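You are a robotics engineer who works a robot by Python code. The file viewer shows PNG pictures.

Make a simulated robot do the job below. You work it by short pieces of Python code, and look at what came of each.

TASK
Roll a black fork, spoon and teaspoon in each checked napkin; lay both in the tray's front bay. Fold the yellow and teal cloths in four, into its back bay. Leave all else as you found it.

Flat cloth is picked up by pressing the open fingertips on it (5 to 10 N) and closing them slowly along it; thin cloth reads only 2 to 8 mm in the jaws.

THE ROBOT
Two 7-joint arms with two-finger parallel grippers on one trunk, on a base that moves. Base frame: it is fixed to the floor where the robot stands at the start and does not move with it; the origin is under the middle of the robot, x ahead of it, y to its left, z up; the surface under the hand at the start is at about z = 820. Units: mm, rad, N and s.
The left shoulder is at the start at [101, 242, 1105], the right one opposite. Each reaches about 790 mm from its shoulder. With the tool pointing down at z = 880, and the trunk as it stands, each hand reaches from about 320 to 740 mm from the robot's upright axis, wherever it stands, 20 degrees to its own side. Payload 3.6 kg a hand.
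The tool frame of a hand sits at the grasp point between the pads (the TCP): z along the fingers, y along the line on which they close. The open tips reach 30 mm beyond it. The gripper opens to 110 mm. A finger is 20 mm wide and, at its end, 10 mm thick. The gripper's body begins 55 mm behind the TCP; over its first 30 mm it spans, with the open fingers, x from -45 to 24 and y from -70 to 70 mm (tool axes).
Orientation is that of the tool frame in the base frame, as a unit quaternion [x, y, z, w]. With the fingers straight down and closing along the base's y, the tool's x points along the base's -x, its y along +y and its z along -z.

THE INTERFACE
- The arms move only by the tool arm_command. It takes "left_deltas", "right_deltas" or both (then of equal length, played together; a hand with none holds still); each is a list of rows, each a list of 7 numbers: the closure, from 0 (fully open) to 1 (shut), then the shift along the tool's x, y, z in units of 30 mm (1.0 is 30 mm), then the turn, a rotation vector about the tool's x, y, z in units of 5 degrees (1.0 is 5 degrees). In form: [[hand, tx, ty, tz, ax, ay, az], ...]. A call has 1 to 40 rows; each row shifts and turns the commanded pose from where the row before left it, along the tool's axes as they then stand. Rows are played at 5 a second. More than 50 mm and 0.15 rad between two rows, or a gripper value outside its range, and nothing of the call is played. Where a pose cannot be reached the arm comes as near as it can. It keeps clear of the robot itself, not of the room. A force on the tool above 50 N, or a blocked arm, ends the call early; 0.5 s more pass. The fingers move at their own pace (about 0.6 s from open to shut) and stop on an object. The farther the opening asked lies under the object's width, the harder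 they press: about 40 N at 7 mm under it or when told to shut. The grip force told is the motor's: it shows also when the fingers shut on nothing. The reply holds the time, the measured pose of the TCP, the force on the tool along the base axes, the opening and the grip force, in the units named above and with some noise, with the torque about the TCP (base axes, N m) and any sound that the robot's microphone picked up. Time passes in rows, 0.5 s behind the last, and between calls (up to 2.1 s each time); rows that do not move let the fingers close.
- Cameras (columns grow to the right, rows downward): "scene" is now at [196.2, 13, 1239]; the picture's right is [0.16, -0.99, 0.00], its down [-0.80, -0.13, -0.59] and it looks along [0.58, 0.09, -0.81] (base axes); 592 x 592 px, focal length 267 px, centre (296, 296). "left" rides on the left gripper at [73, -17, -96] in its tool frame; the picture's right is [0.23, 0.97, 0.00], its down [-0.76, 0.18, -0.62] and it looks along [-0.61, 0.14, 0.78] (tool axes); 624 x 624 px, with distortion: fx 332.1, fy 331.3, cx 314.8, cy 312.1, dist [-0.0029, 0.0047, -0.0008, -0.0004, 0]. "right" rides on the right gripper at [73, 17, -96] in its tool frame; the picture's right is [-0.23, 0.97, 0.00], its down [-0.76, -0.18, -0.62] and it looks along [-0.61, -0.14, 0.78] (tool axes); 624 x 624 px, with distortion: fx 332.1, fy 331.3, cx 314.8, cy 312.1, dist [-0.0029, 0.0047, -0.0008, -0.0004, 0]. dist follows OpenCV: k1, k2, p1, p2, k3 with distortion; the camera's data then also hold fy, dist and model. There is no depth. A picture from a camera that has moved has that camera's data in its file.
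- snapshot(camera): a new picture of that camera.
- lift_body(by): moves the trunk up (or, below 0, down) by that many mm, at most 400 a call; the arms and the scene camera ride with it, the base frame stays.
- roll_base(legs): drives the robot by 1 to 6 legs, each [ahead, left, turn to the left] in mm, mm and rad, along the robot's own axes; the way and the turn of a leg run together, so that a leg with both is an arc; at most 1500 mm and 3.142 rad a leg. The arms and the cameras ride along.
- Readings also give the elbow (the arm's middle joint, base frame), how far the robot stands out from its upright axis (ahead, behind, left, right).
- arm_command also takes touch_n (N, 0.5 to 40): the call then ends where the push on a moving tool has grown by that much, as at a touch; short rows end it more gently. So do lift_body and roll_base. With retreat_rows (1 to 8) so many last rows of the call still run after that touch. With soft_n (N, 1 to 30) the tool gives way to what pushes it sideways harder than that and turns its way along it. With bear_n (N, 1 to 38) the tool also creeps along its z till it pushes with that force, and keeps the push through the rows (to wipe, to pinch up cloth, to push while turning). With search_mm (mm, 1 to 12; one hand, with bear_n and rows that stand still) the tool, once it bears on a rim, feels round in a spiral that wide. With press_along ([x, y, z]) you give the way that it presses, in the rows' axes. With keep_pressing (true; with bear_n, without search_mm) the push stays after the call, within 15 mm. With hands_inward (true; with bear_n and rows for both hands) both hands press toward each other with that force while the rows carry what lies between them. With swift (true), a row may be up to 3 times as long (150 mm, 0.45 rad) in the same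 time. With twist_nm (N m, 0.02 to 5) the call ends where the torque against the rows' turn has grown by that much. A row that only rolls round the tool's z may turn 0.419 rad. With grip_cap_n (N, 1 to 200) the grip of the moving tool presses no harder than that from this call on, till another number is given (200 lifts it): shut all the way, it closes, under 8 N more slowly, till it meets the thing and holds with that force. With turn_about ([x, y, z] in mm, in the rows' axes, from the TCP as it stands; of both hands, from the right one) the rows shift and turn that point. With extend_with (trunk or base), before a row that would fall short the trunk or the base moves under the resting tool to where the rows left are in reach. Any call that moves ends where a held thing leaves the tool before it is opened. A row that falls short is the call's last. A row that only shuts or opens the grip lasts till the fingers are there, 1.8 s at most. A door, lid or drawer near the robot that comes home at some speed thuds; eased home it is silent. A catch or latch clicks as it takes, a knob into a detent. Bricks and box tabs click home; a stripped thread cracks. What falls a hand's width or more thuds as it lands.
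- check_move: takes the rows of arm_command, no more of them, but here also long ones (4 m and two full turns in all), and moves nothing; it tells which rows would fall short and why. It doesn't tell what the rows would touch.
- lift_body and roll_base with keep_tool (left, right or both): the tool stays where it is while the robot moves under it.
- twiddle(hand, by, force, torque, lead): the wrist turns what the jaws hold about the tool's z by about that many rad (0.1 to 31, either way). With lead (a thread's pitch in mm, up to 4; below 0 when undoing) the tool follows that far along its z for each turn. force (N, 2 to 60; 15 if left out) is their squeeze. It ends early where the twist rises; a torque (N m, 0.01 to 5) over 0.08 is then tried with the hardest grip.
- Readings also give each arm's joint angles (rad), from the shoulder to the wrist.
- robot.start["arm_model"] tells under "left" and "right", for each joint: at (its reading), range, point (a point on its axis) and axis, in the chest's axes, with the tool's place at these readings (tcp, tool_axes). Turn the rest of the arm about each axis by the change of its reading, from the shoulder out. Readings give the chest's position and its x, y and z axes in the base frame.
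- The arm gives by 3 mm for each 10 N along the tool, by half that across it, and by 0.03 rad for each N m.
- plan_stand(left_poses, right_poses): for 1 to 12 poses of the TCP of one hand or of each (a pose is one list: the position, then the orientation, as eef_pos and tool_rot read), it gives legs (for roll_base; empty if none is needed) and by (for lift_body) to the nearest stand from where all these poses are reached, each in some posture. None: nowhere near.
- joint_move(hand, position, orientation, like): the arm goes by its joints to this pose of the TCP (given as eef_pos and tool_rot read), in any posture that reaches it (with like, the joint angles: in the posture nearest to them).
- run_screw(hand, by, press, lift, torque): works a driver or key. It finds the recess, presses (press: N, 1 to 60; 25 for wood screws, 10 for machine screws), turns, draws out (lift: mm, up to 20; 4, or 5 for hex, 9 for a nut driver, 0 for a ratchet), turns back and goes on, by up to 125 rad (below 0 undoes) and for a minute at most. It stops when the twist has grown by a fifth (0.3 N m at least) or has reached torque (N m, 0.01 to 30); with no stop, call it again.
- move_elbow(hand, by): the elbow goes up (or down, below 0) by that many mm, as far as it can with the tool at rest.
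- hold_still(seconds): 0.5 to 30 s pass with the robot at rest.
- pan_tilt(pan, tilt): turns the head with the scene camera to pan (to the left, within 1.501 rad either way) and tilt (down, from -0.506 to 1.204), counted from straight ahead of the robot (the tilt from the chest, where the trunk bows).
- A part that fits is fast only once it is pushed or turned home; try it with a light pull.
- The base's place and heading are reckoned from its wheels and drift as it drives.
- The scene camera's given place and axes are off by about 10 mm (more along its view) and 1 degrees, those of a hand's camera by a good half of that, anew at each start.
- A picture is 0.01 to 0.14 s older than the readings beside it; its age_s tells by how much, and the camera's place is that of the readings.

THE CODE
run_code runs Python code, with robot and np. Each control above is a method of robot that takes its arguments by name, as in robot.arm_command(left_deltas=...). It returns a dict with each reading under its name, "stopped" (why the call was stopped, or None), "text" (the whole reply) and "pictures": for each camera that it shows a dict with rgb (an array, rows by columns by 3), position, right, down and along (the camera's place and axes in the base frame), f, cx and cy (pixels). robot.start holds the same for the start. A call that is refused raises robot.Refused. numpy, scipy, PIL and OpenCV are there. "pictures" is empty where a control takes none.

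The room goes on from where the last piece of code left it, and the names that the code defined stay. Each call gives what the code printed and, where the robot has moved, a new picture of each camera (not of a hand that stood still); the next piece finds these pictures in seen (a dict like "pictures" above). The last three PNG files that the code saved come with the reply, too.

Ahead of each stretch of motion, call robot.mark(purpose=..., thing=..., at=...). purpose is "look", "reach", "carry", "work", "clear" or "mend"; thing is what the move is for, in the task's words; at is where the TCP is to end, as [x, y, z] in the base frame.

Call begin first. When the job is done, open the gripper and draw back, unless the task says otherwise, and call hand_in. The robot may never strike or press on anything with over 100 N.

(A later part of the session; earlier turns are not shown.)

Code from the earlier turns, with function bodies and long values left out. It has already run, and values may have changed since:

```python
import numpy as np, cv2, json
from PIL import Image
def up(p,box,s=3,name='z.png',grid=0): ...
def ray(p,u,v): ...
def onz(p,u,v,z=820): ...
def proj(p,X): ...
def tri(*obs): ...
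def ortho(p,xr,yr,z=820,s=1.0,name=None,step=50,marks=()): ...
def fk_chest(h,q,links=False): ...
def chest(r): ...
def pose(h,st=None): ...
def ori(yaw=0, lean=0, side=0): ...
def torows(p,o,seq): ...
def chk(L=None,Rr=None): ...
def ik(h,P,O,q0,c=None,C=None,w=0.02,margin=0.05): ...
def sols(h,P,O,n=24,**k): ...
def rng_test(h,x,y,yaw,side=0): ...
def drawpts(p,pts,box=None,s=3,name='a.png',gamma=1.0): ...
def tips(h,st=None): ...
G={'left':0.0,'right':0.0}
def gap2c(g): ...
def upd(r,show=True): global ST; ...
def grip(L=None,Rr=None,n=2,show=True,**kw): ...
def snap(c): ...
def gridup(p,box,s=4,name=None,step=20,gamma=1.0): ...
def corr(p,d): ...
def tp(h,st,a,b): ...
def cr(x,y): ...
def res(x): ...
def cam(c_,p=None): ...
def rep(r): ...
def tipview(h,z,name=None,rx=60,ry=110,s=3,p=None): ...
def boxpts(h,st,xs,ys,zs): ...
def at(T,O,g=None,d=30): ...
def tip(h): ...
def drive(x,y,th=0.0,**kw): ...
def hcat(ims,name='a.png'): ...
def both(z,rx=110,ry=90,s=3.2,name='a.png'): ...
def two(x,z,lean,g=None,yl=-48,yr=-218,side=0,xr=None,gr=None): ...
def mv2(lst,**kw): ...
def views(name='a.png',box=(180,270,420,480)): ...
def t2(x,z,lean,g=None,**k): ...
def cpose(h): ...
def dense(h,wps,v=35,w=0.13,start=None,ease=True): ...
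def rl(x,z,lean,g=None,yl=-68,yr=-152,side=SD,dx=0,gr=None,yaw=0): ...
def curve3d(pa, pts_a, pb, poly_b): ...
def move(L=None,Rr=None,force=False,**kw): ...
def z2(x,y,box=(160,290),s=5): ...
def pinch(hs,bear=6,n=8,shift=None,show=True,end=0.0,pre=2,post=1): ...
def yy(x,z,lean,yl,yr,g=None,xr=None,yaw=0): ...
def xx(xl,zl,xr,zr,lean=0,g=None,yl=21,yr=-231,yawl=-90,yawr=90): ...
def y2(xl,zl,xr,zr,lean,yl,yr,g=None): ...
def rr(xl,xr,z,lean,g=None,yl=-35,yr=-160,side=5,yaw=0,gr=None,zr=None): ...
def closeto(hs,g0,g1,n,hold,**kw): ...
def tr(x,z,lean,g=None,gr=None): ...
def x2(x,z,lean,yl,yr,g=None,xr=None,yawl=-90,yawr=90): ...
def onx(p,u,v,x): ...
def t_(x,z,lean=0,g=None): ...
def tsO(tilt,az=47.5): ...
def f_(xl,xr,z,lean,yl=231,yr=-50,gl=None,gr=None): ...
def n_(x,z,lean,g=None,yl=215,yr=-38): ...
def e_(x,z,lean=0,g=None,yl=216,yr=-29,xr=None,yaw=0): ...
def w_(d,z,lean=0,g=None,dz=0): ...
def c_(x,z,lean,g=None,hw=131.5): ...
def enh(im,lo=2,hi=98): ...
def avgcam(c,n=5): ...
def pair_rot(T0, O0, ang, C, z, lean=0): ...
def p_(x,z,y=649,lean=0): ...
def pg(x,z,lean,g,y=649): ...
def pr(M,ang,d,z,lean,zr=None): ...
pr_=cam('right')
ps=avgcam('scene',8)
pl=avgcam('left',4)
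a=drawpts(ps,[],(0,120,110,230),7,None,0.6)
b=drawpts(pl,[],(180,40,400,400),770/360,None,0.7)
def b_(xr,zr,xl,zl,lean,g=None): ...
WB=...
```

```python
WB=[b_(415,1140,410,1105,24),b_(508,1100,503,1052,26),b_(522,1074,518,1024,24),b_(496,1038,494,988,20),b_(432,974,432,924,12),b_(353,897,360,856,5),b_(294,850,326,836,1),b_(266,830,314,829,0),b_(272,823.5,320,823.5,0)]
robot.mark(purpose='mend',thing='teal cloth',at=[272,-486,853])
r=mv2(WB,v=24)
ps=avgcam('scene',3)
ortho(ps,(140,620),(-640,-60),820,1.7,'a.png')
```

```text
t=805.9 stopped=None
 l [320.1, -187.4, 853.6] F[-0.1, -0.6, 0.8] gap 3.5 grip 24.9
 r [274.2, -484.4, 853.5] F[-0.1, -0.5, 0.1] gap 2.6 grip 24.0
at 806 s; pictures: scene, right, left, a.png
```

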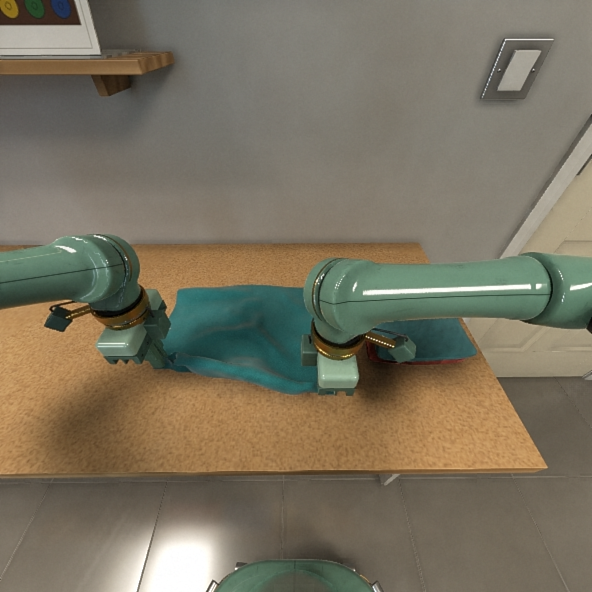

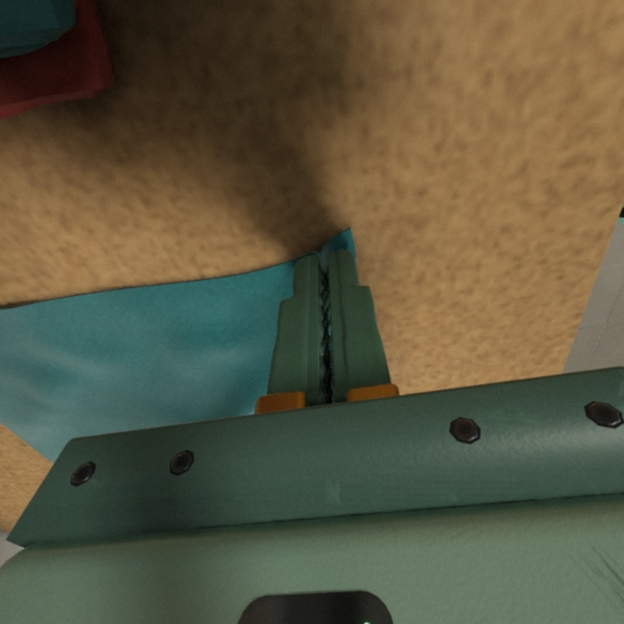

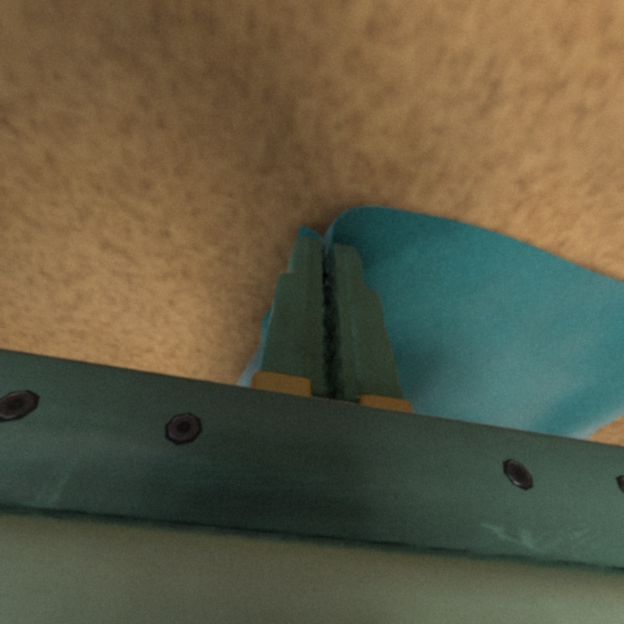

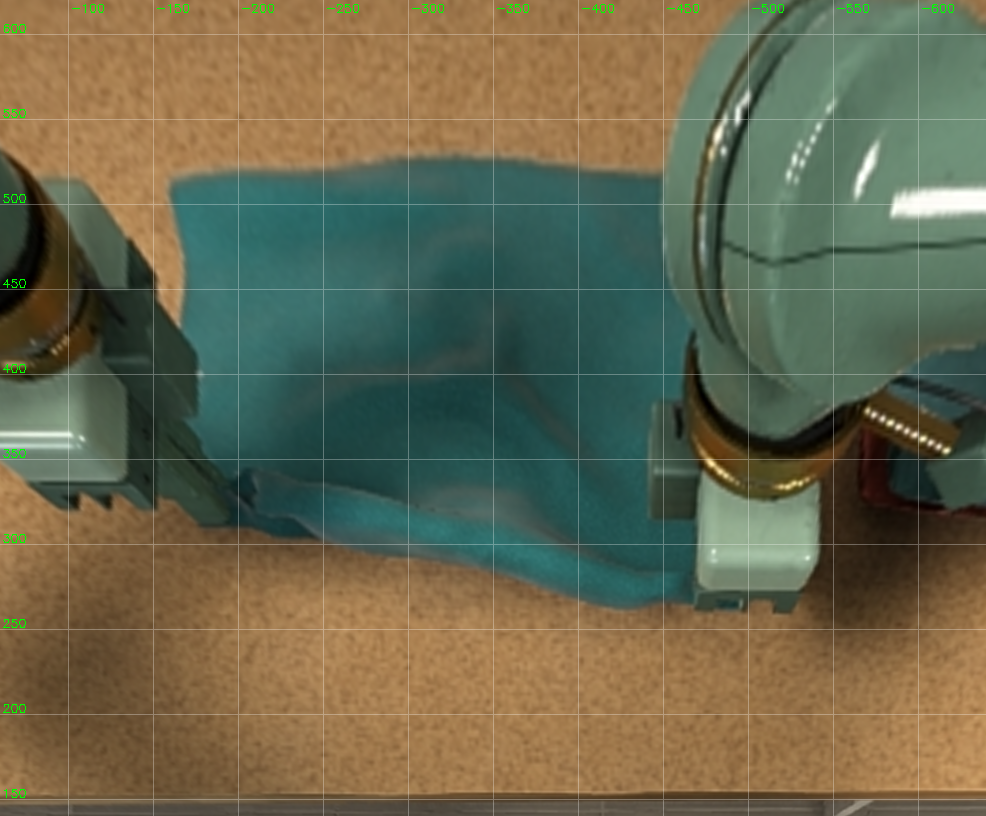

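```python
def unpinch(spec,bear=3,n=9,pre=2,post=1):
    out={}
    for h,(end,sh) in spec.items():
        P,O=pose(h);g0=G[h];d=O.inv().apply(np.array(sh,float))/n/30;g1=gap2c(end)
        out[h+'_deltas']=[[float(g0),0,0,0,0,0,0]]*pre+[[float(g0+(g1-g0)*(i+1)/n),*map(float,d),0,0,0] for i in range(n)]+[[float(g1),0,0,0,0,0,0]]*post
        G[h]=g1
    return upd(robot.arm_command(**out,bear_n=bear))
robot.mark(purpose='mend',thing='teal cloth',at=[252,-485,851])
r=unpinch({'left':(88,[-43,0,0]),'right':(44,[-21,0,0])},3,10)
ps=avgcam('scene',3)
ortho(ps,(140,620),(-640,-60),820,1.7,'a.png')
```

```text
t=808.8 stopped=None
 l [276.8, -186.7, 852.4] F[-0.4, -0.3, 0.0] gap 87.6 grip 0.1
 r [253.1, -484.6, 849.8] F[1.6, -0.6, 1.8] gap 44.1 grip 0.0
at 809 s; pictures: scene, right, left, a.png
```

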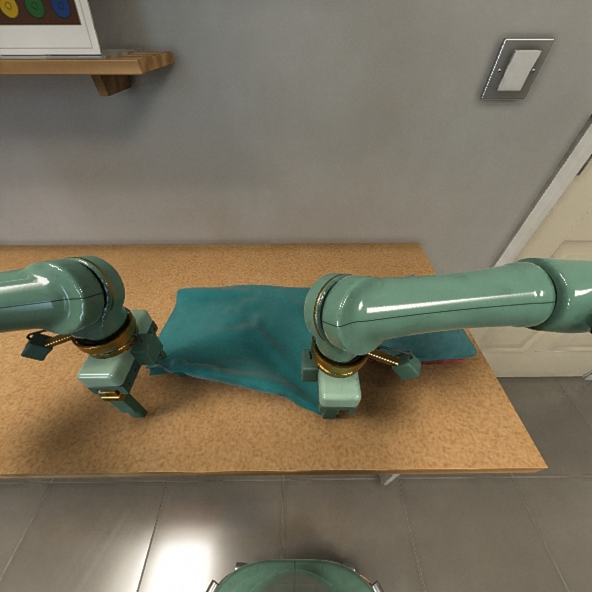

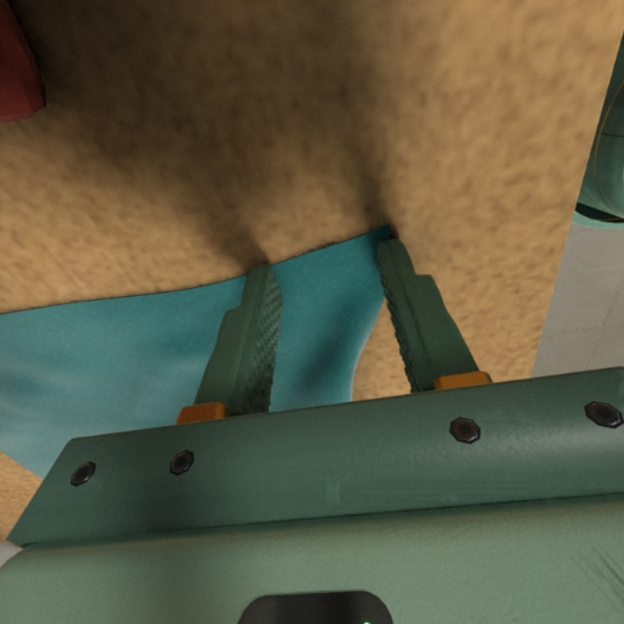

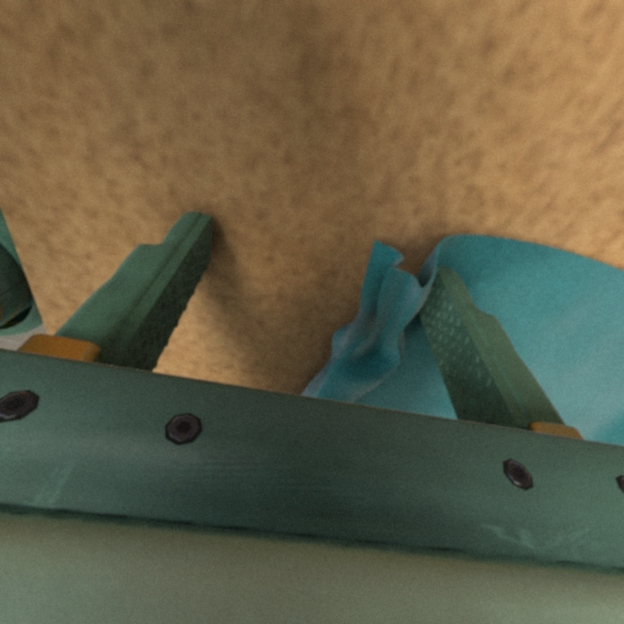

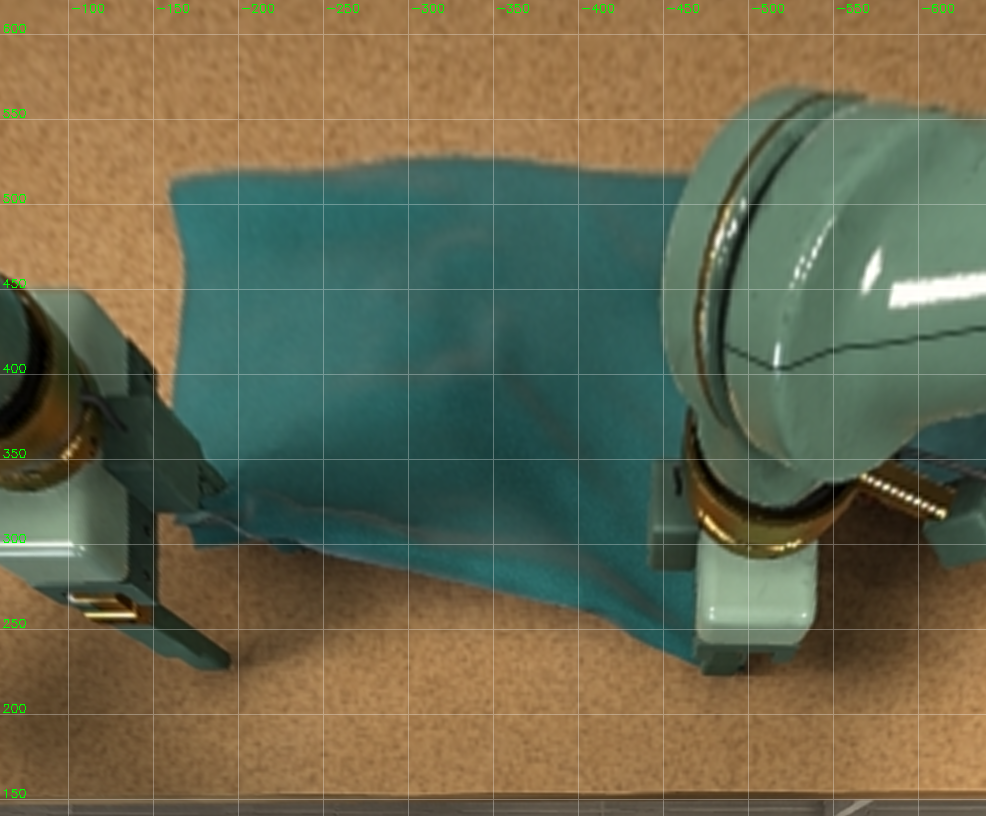

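```python
robot.mark(purpose='mend',thing='teal cloth',at=[240,-470,890])
r=mv2([(at([277,-187,856],ori(-88),84),at([253,-485,856],ori(92),44)),
       (at([268,-260,885],ori(-60),60),at([370,-480,890],ori(125,4),44)),
       (at([248,-410,880],ori(-18),44),at([490,-472,880],ori(168,9),44)),
       (at([242,-464,858],ori(0),44),at([505,-468,858],ori(180,10),44))],v=30)
both(821,rx=80,ry=90,s=3.4)
```

```text
t=812.8 stopped=None
 l [241.3, -464.4, 888.5] F[-0.3, -0.2, -0.1] gap 44.7 grip 0.0
 r [500.1, -466.8, 886.2] F[0.5, -0.5, 0.1] gap 44.1 grip 0.0
at 813 s; pictures: scene, right, left, a.png
```

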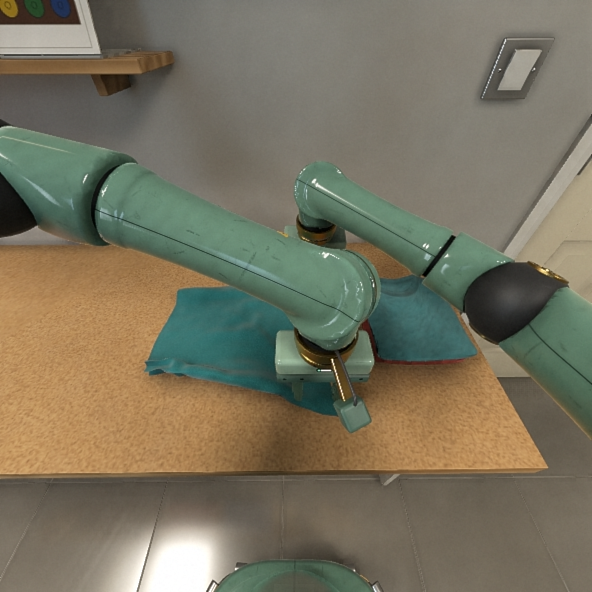

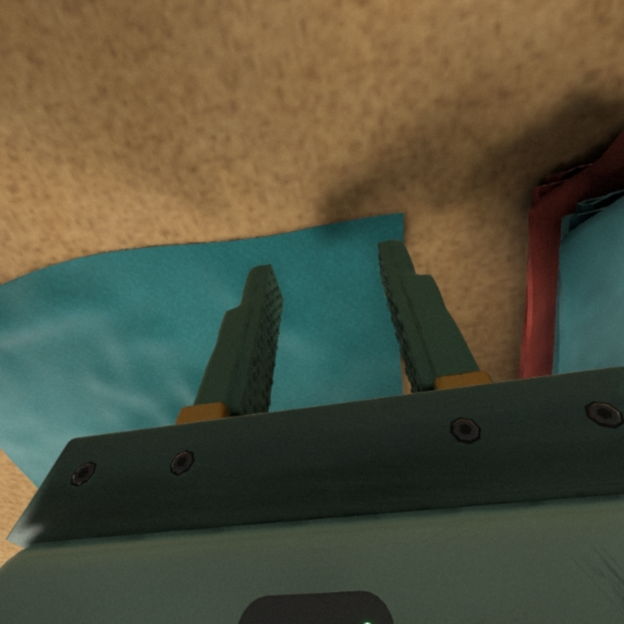

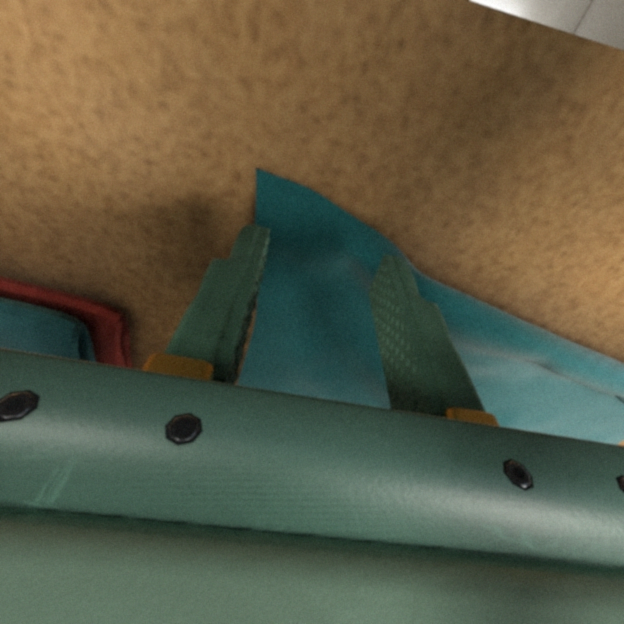

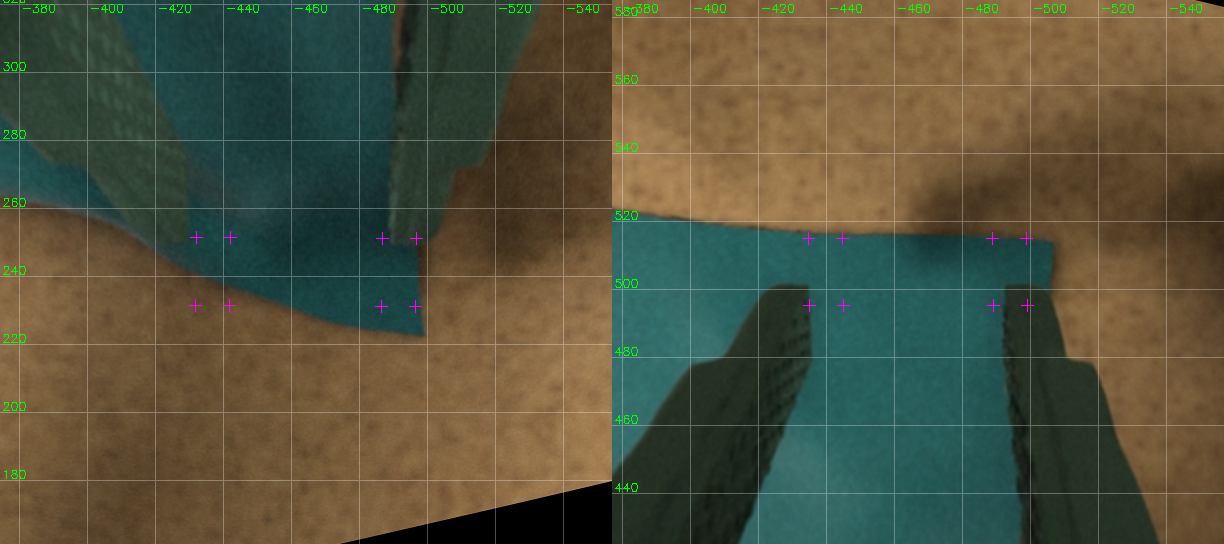

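```python
for ln in (0,4,8):
    t=move(L=[at([240,-469,817],ori(-7),44)],Rr=[at([503,-477,817],ori(180,ln),44)],dry=True)
    if 'every row' in t['text']: break
print(ln)
robot.mark(purpose='mend',thing='teal cloth',at=[240,-469,850])
r=mv2([(at([240,-469,823.5],ori(-7),44),at([503,-477,824],ori(180,ln),44))],v=12)
r=pinch(['left','right'],8,9,{'left':[0.7,5.5,0],'right':[0,5.5,0]},pre=4,post=3)
print(tip('left'),tip('right'))
```

```text
2 rows: every row is in reach
0
t=813.9 stopped=None
 l [240.6, -469.9, 853.3] F[-0.5, 0.1, 0.2] gap 44.7 grip 0.0
 r [502.2, -476.8, 853.9] F[-0.1, -0.6, 0.0] gap 44.1 grip 0.0
t=818.0 stopped=None
 l [239.4, -465.9, 850.2] F[-0.8, -4.3, 8.0] gap 2.6 grip 25.0
 r [502.3, -473.9, 849.9] F[0.7, -4.3, 7.5] gap 2.6 grip 25.3
[ 239.44891296 -466.08334859  820.20060016] [ 502.42053735 -474.07963605  819.90077998]
at 818 s; pictures: scene, right, left
```

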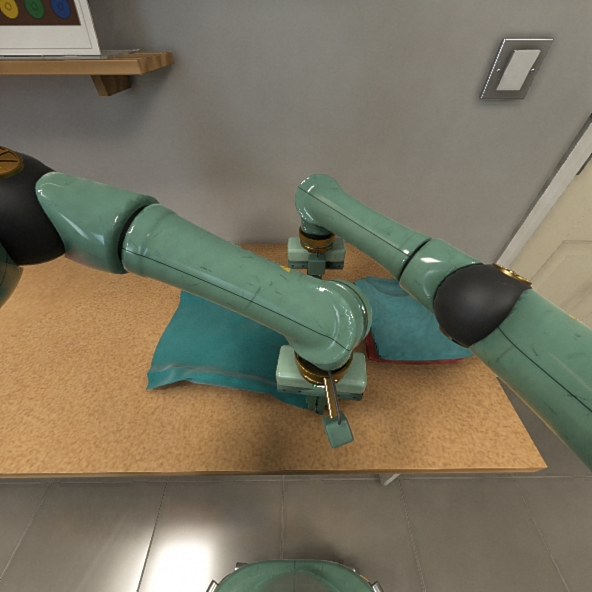

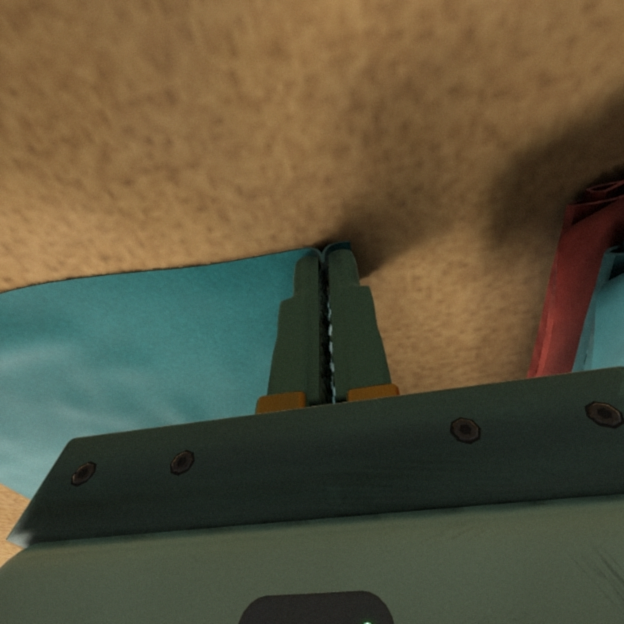

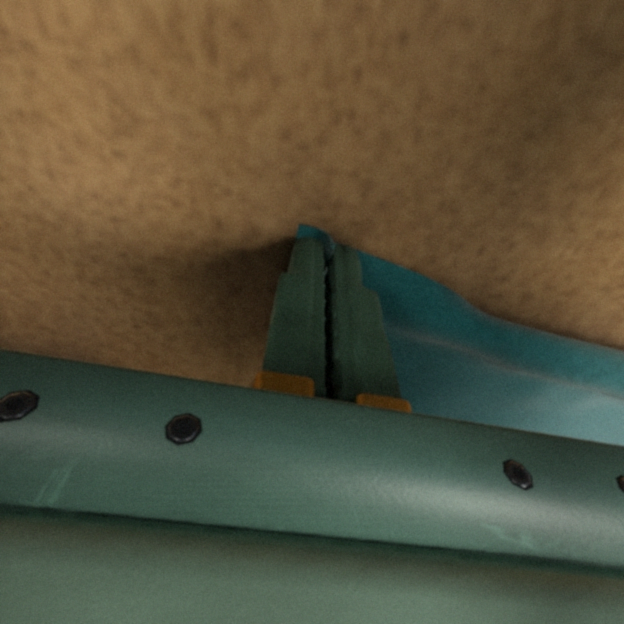

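```python
W=[pr((371,-466),-4,260,862,0),pr((358,-435),-28,258,960,2),pr((322,-395),-64,260,1070,9),pr((282,-375),-90,263,1138,15)]
robot.mark(purpose='work',thing='teal cloth',at=[274,-243,1167])
r=mv2(W,v=26)
print(tip('left'),tip('right'))
ps=avgcam('scene',3)
gridup(ps,(40,120,440,440),2.4,'a.png')
```

```text
t=822.7 stopped=None
 l [276.1, -242.9, 1166.6] F[-0.5, -0.2, -0.3] gap 2.6 grip 24.0
 r [275.0, -504.7, 1166.0] F[0.9, -0.4, -0.1] gap 2.6 grip 24.7
[ 283.75965367 -242.64748395 1137.59541517] [ 282.61921919 -504.5845864  1136.98389794]
at 823 s; pictures: scene, right, left, a.png
```

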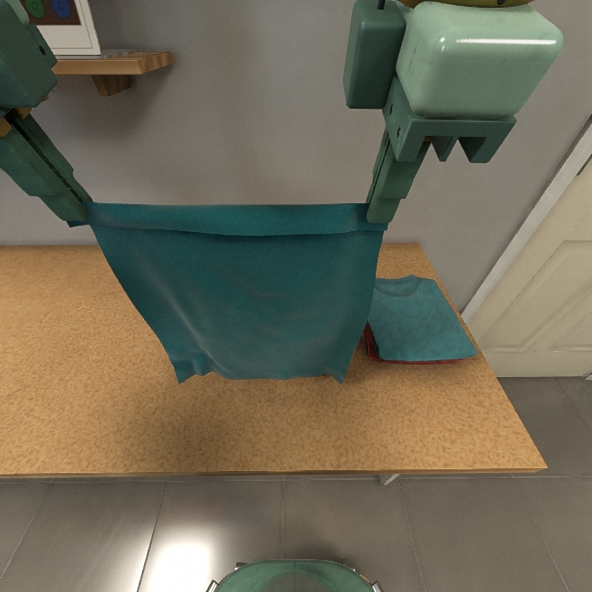

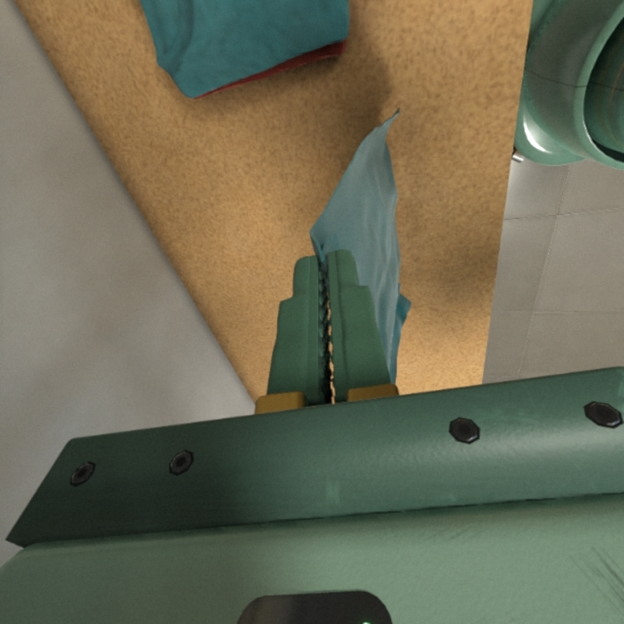

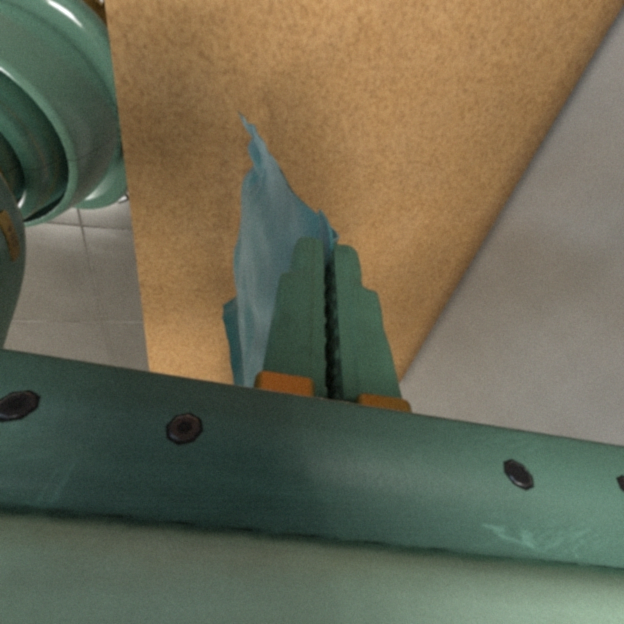

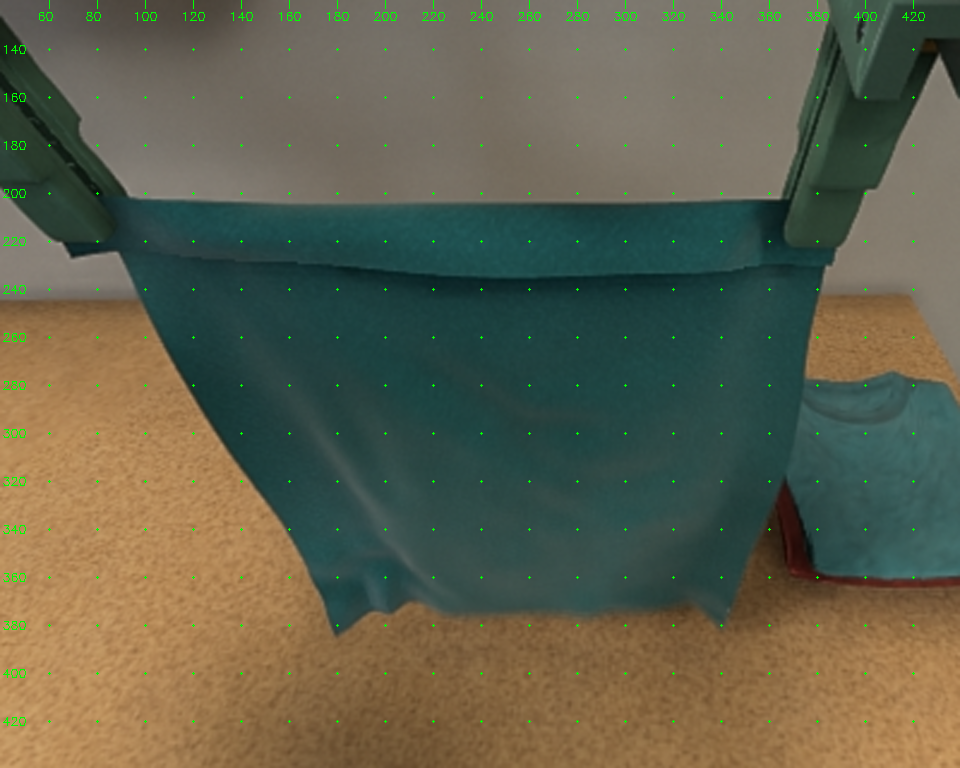

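```python
ps=avgcam('scene',3);pl=avgcam('left',2);pr_=avgcam('right',2)
print(tri((ps,179,383.5),(pl,240,113)),tri((ps,341,382),(pr_,399,109)))
for uv in [(250,376),(300,375)]: print(onx(ps,*uv,283))
hcat([gridup(pl,(180,80,360,260),3.5),gridup(pr_,(280,80,460,260),3.5)],'a.png')
```

```text
(array([ 272.6, -243.2,  841.9]), [2.1, 2.1]) (array([ 274.3, -507.3,  835.8]), [1.1, 1.1])
[ 283.  -356.1  842.6]
[ 283.  -438.8  845.2]
at 825 s; pictures: a.png
```

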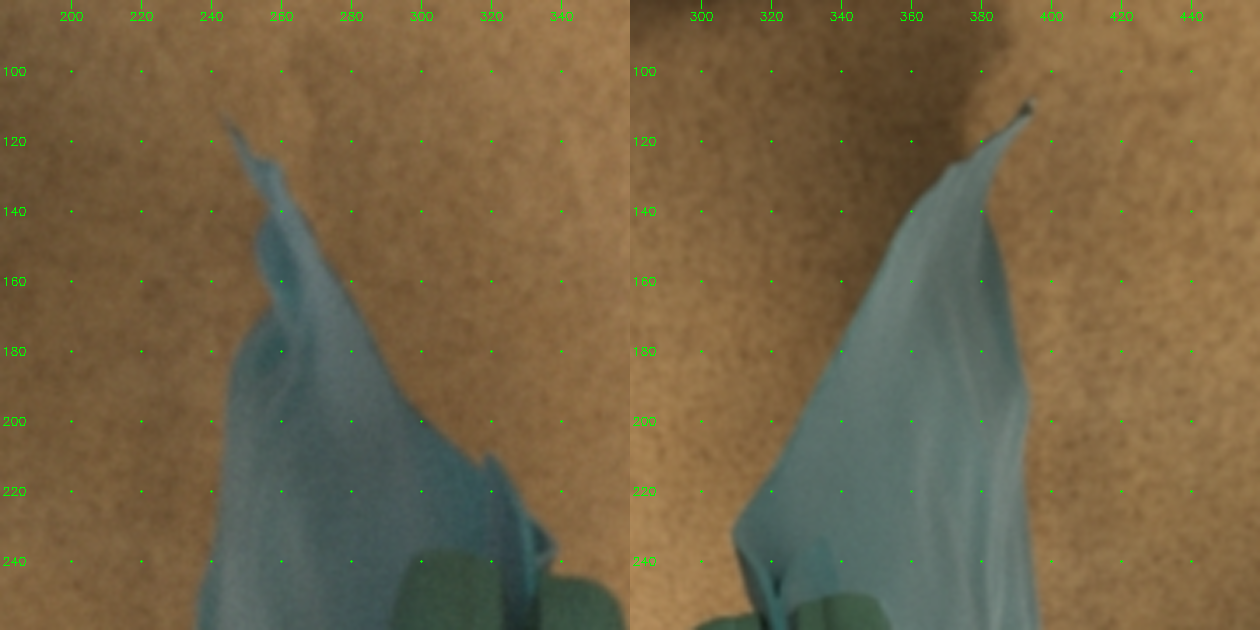

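```python
yc=-373.6
W=[c_(280,1116,12,hw=131),c_(313,1076,10,hw=131),c_(378,1006,10,hw=131),c_(451,938,12,hw=131),c_(506,901,15,hw=131),c_(522,893,16,hw=131)]
robot.mark(purpose='work',thing='teal cloth',at=[514,-243,922])
r=mv2(W,v=22)
ps=avgcam('scene',3)
ortho(ps,(200,620),(-620,-140),820,2,'a.png',step=20)
```

```text
t=828.8 stopped=None
 l [514.2, -244.0, 921.7] F[-0.6, -0.8, 0.2] gap 2.6 grip 24.5
 r [514.1, -505.6, 921.7] F[0.7, -0.5, 0.0] gap 2.6 grip 24.5
at 829 s; pictures: scene, right, left, a.png
```

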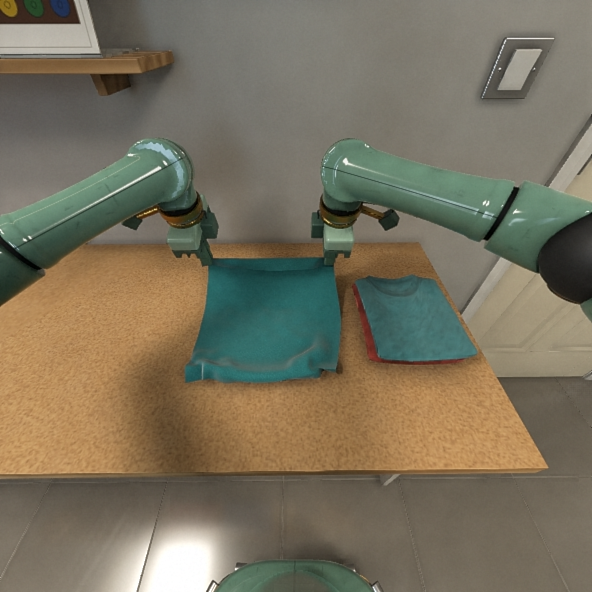

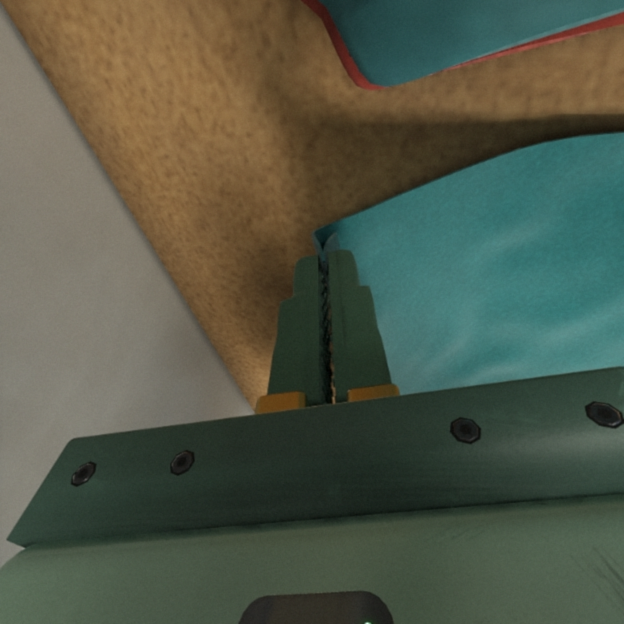

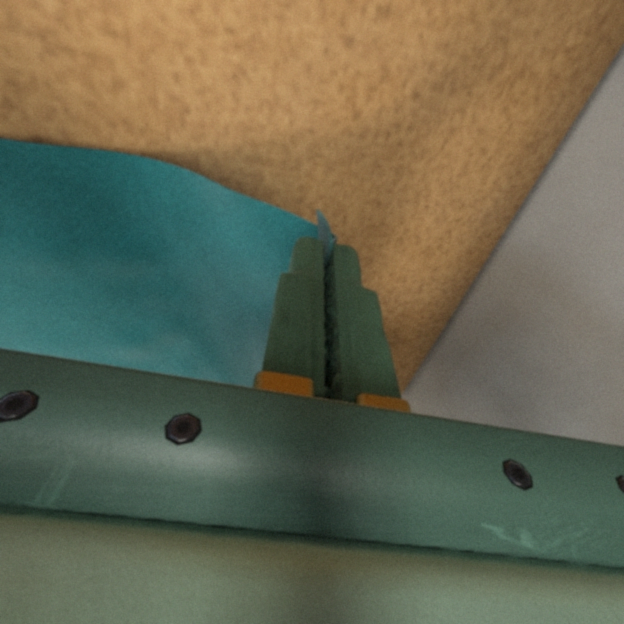

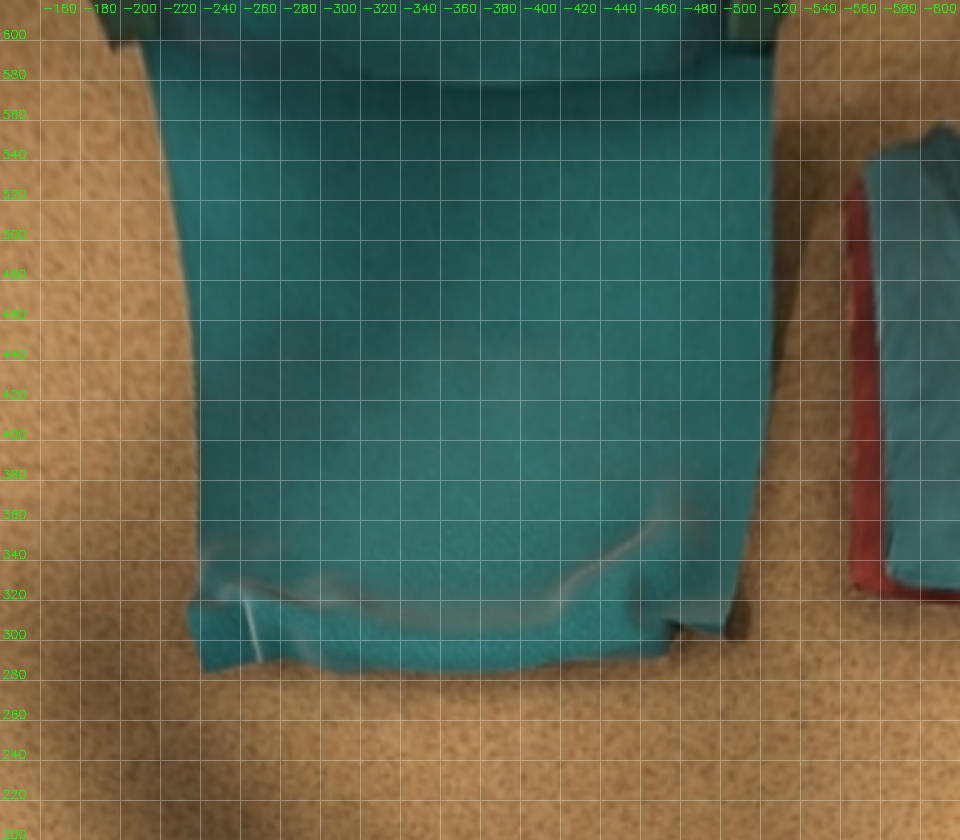

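```python
ps=avgcam('scene',10)
gridup(ps,(170,325,360,400),6,'a.png',gamma=0.7)
im=ortho(ps,(250,400),(-540,-210),820,3.5,None,step=0)
Image.fromarray(enh(im)).save('b.png')
```

```text
at 829 s; pictures: a.png, b.png
```

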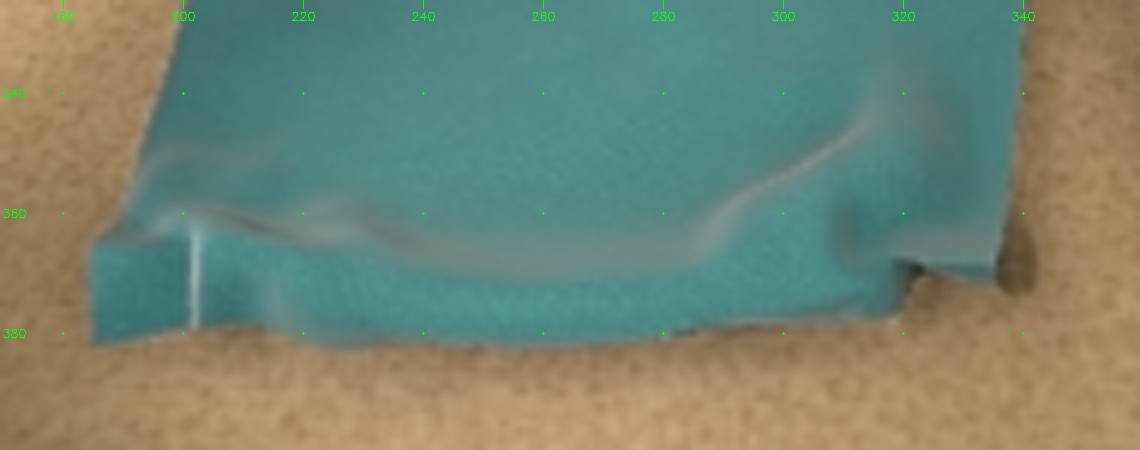

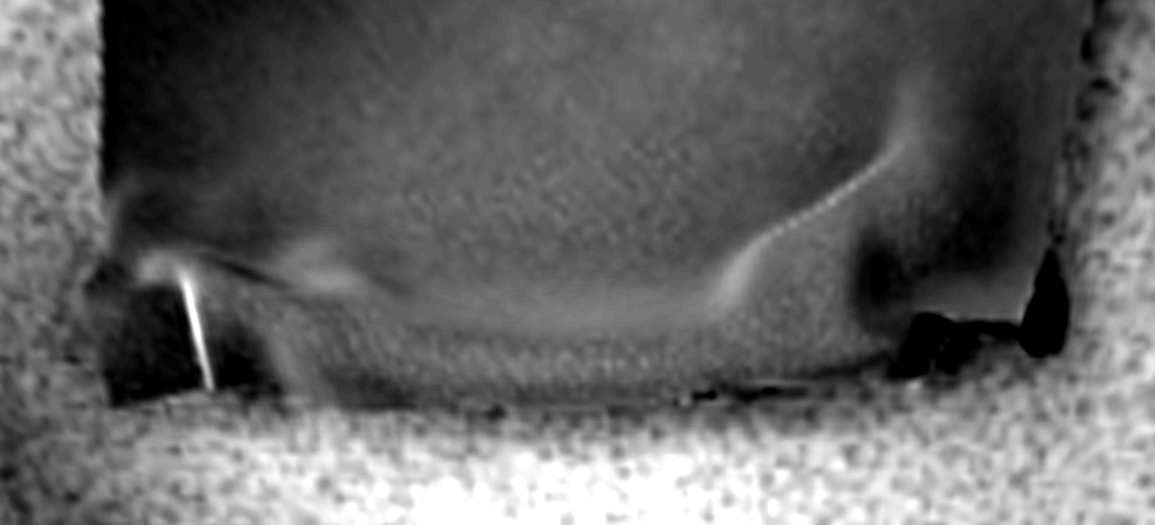

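```python
W=[c_(542,925,21,hw=131),c_(552,948,23,hw=131)]
mv2(W,dry=True)
robot.mark(purpose='work',thing='teal cloth',at=[540,-243,976])
r=mv2(W,v=14)
ps=avgcam('scene',5)
ortho(ps,(240,500),(-580,-180),820,2.6,'a.png',step=20)
```

```text
3 rows: every row is in reach
t=830.3 stopped=None
 l [539.8, -242.2, 976.2] F[-0.6, -0.3, -0.4] gap 2.6 grip 23.7
 r [539.4, -504.3, 976.2] F[1.1, -0.5, -0.1] gap 2.6 grip 24.6
at 830 s; pictures: scene, right, left, a.png
```

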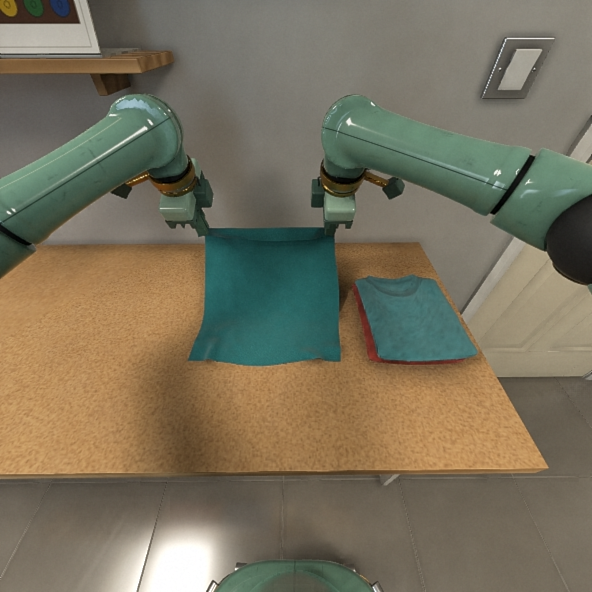

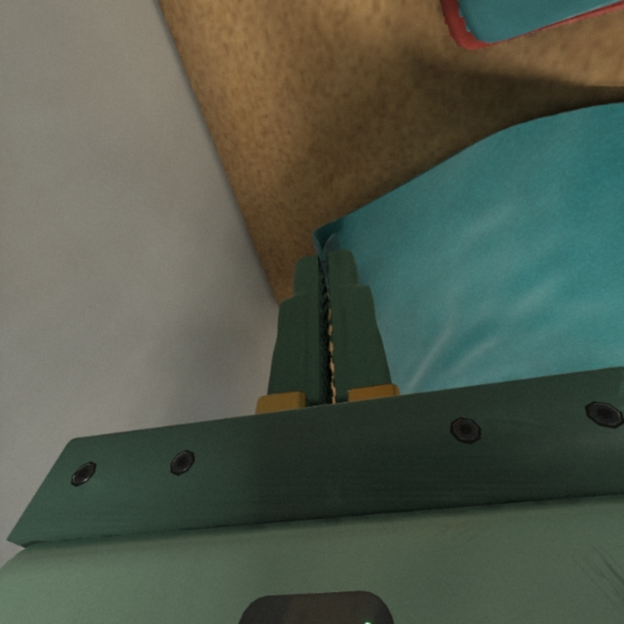

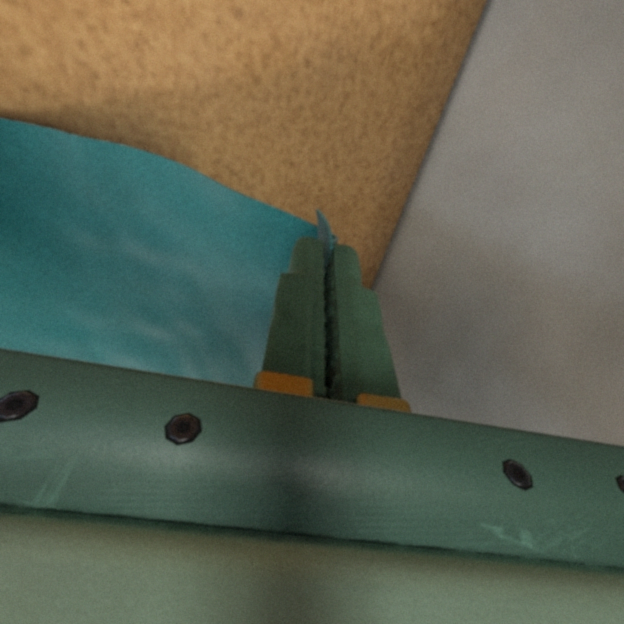

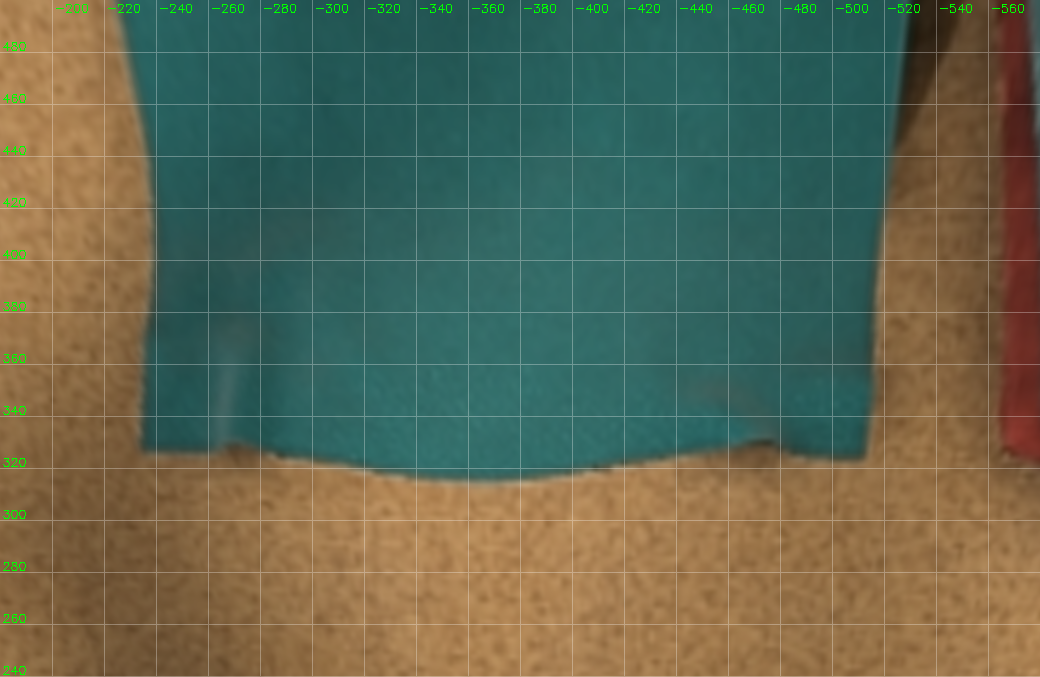

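```python
W=[c_(553,908,21,hw=131),c_(544,890,19,hw=131),c_(506,908,14,hw=131),c_(452,901,8,hw=131),c_(406,866,3,hw=131),c_(380,838,0,hw=131),c_(375,829,0,hw=131),c_(381,823.5,0,hw=131)]
robot.mark(purpose='work',thing='teal cloth',at=[381,-243,853])
r=mv2(W,v=18)
ps=avgcam('scene',5)
ortho(ps,(260,540),(-580,-180),820,2.6,'a.png',step=20)
both(822,rx=90,ry=70,s=3.6,name='b.png')
```

```text
t=834.0 stopped=None
 l [380.2, -242.6, 852.5] F[0.1, -1.6, 1.5] gap 2.6 grip 24.5
 r [381.2, -504.3, 852.5] F[-0.2, 0.0, 0.3] gap 2.6 grip 24.6
at 834 s; pictures: scene, right, left, a.png, b.png
```

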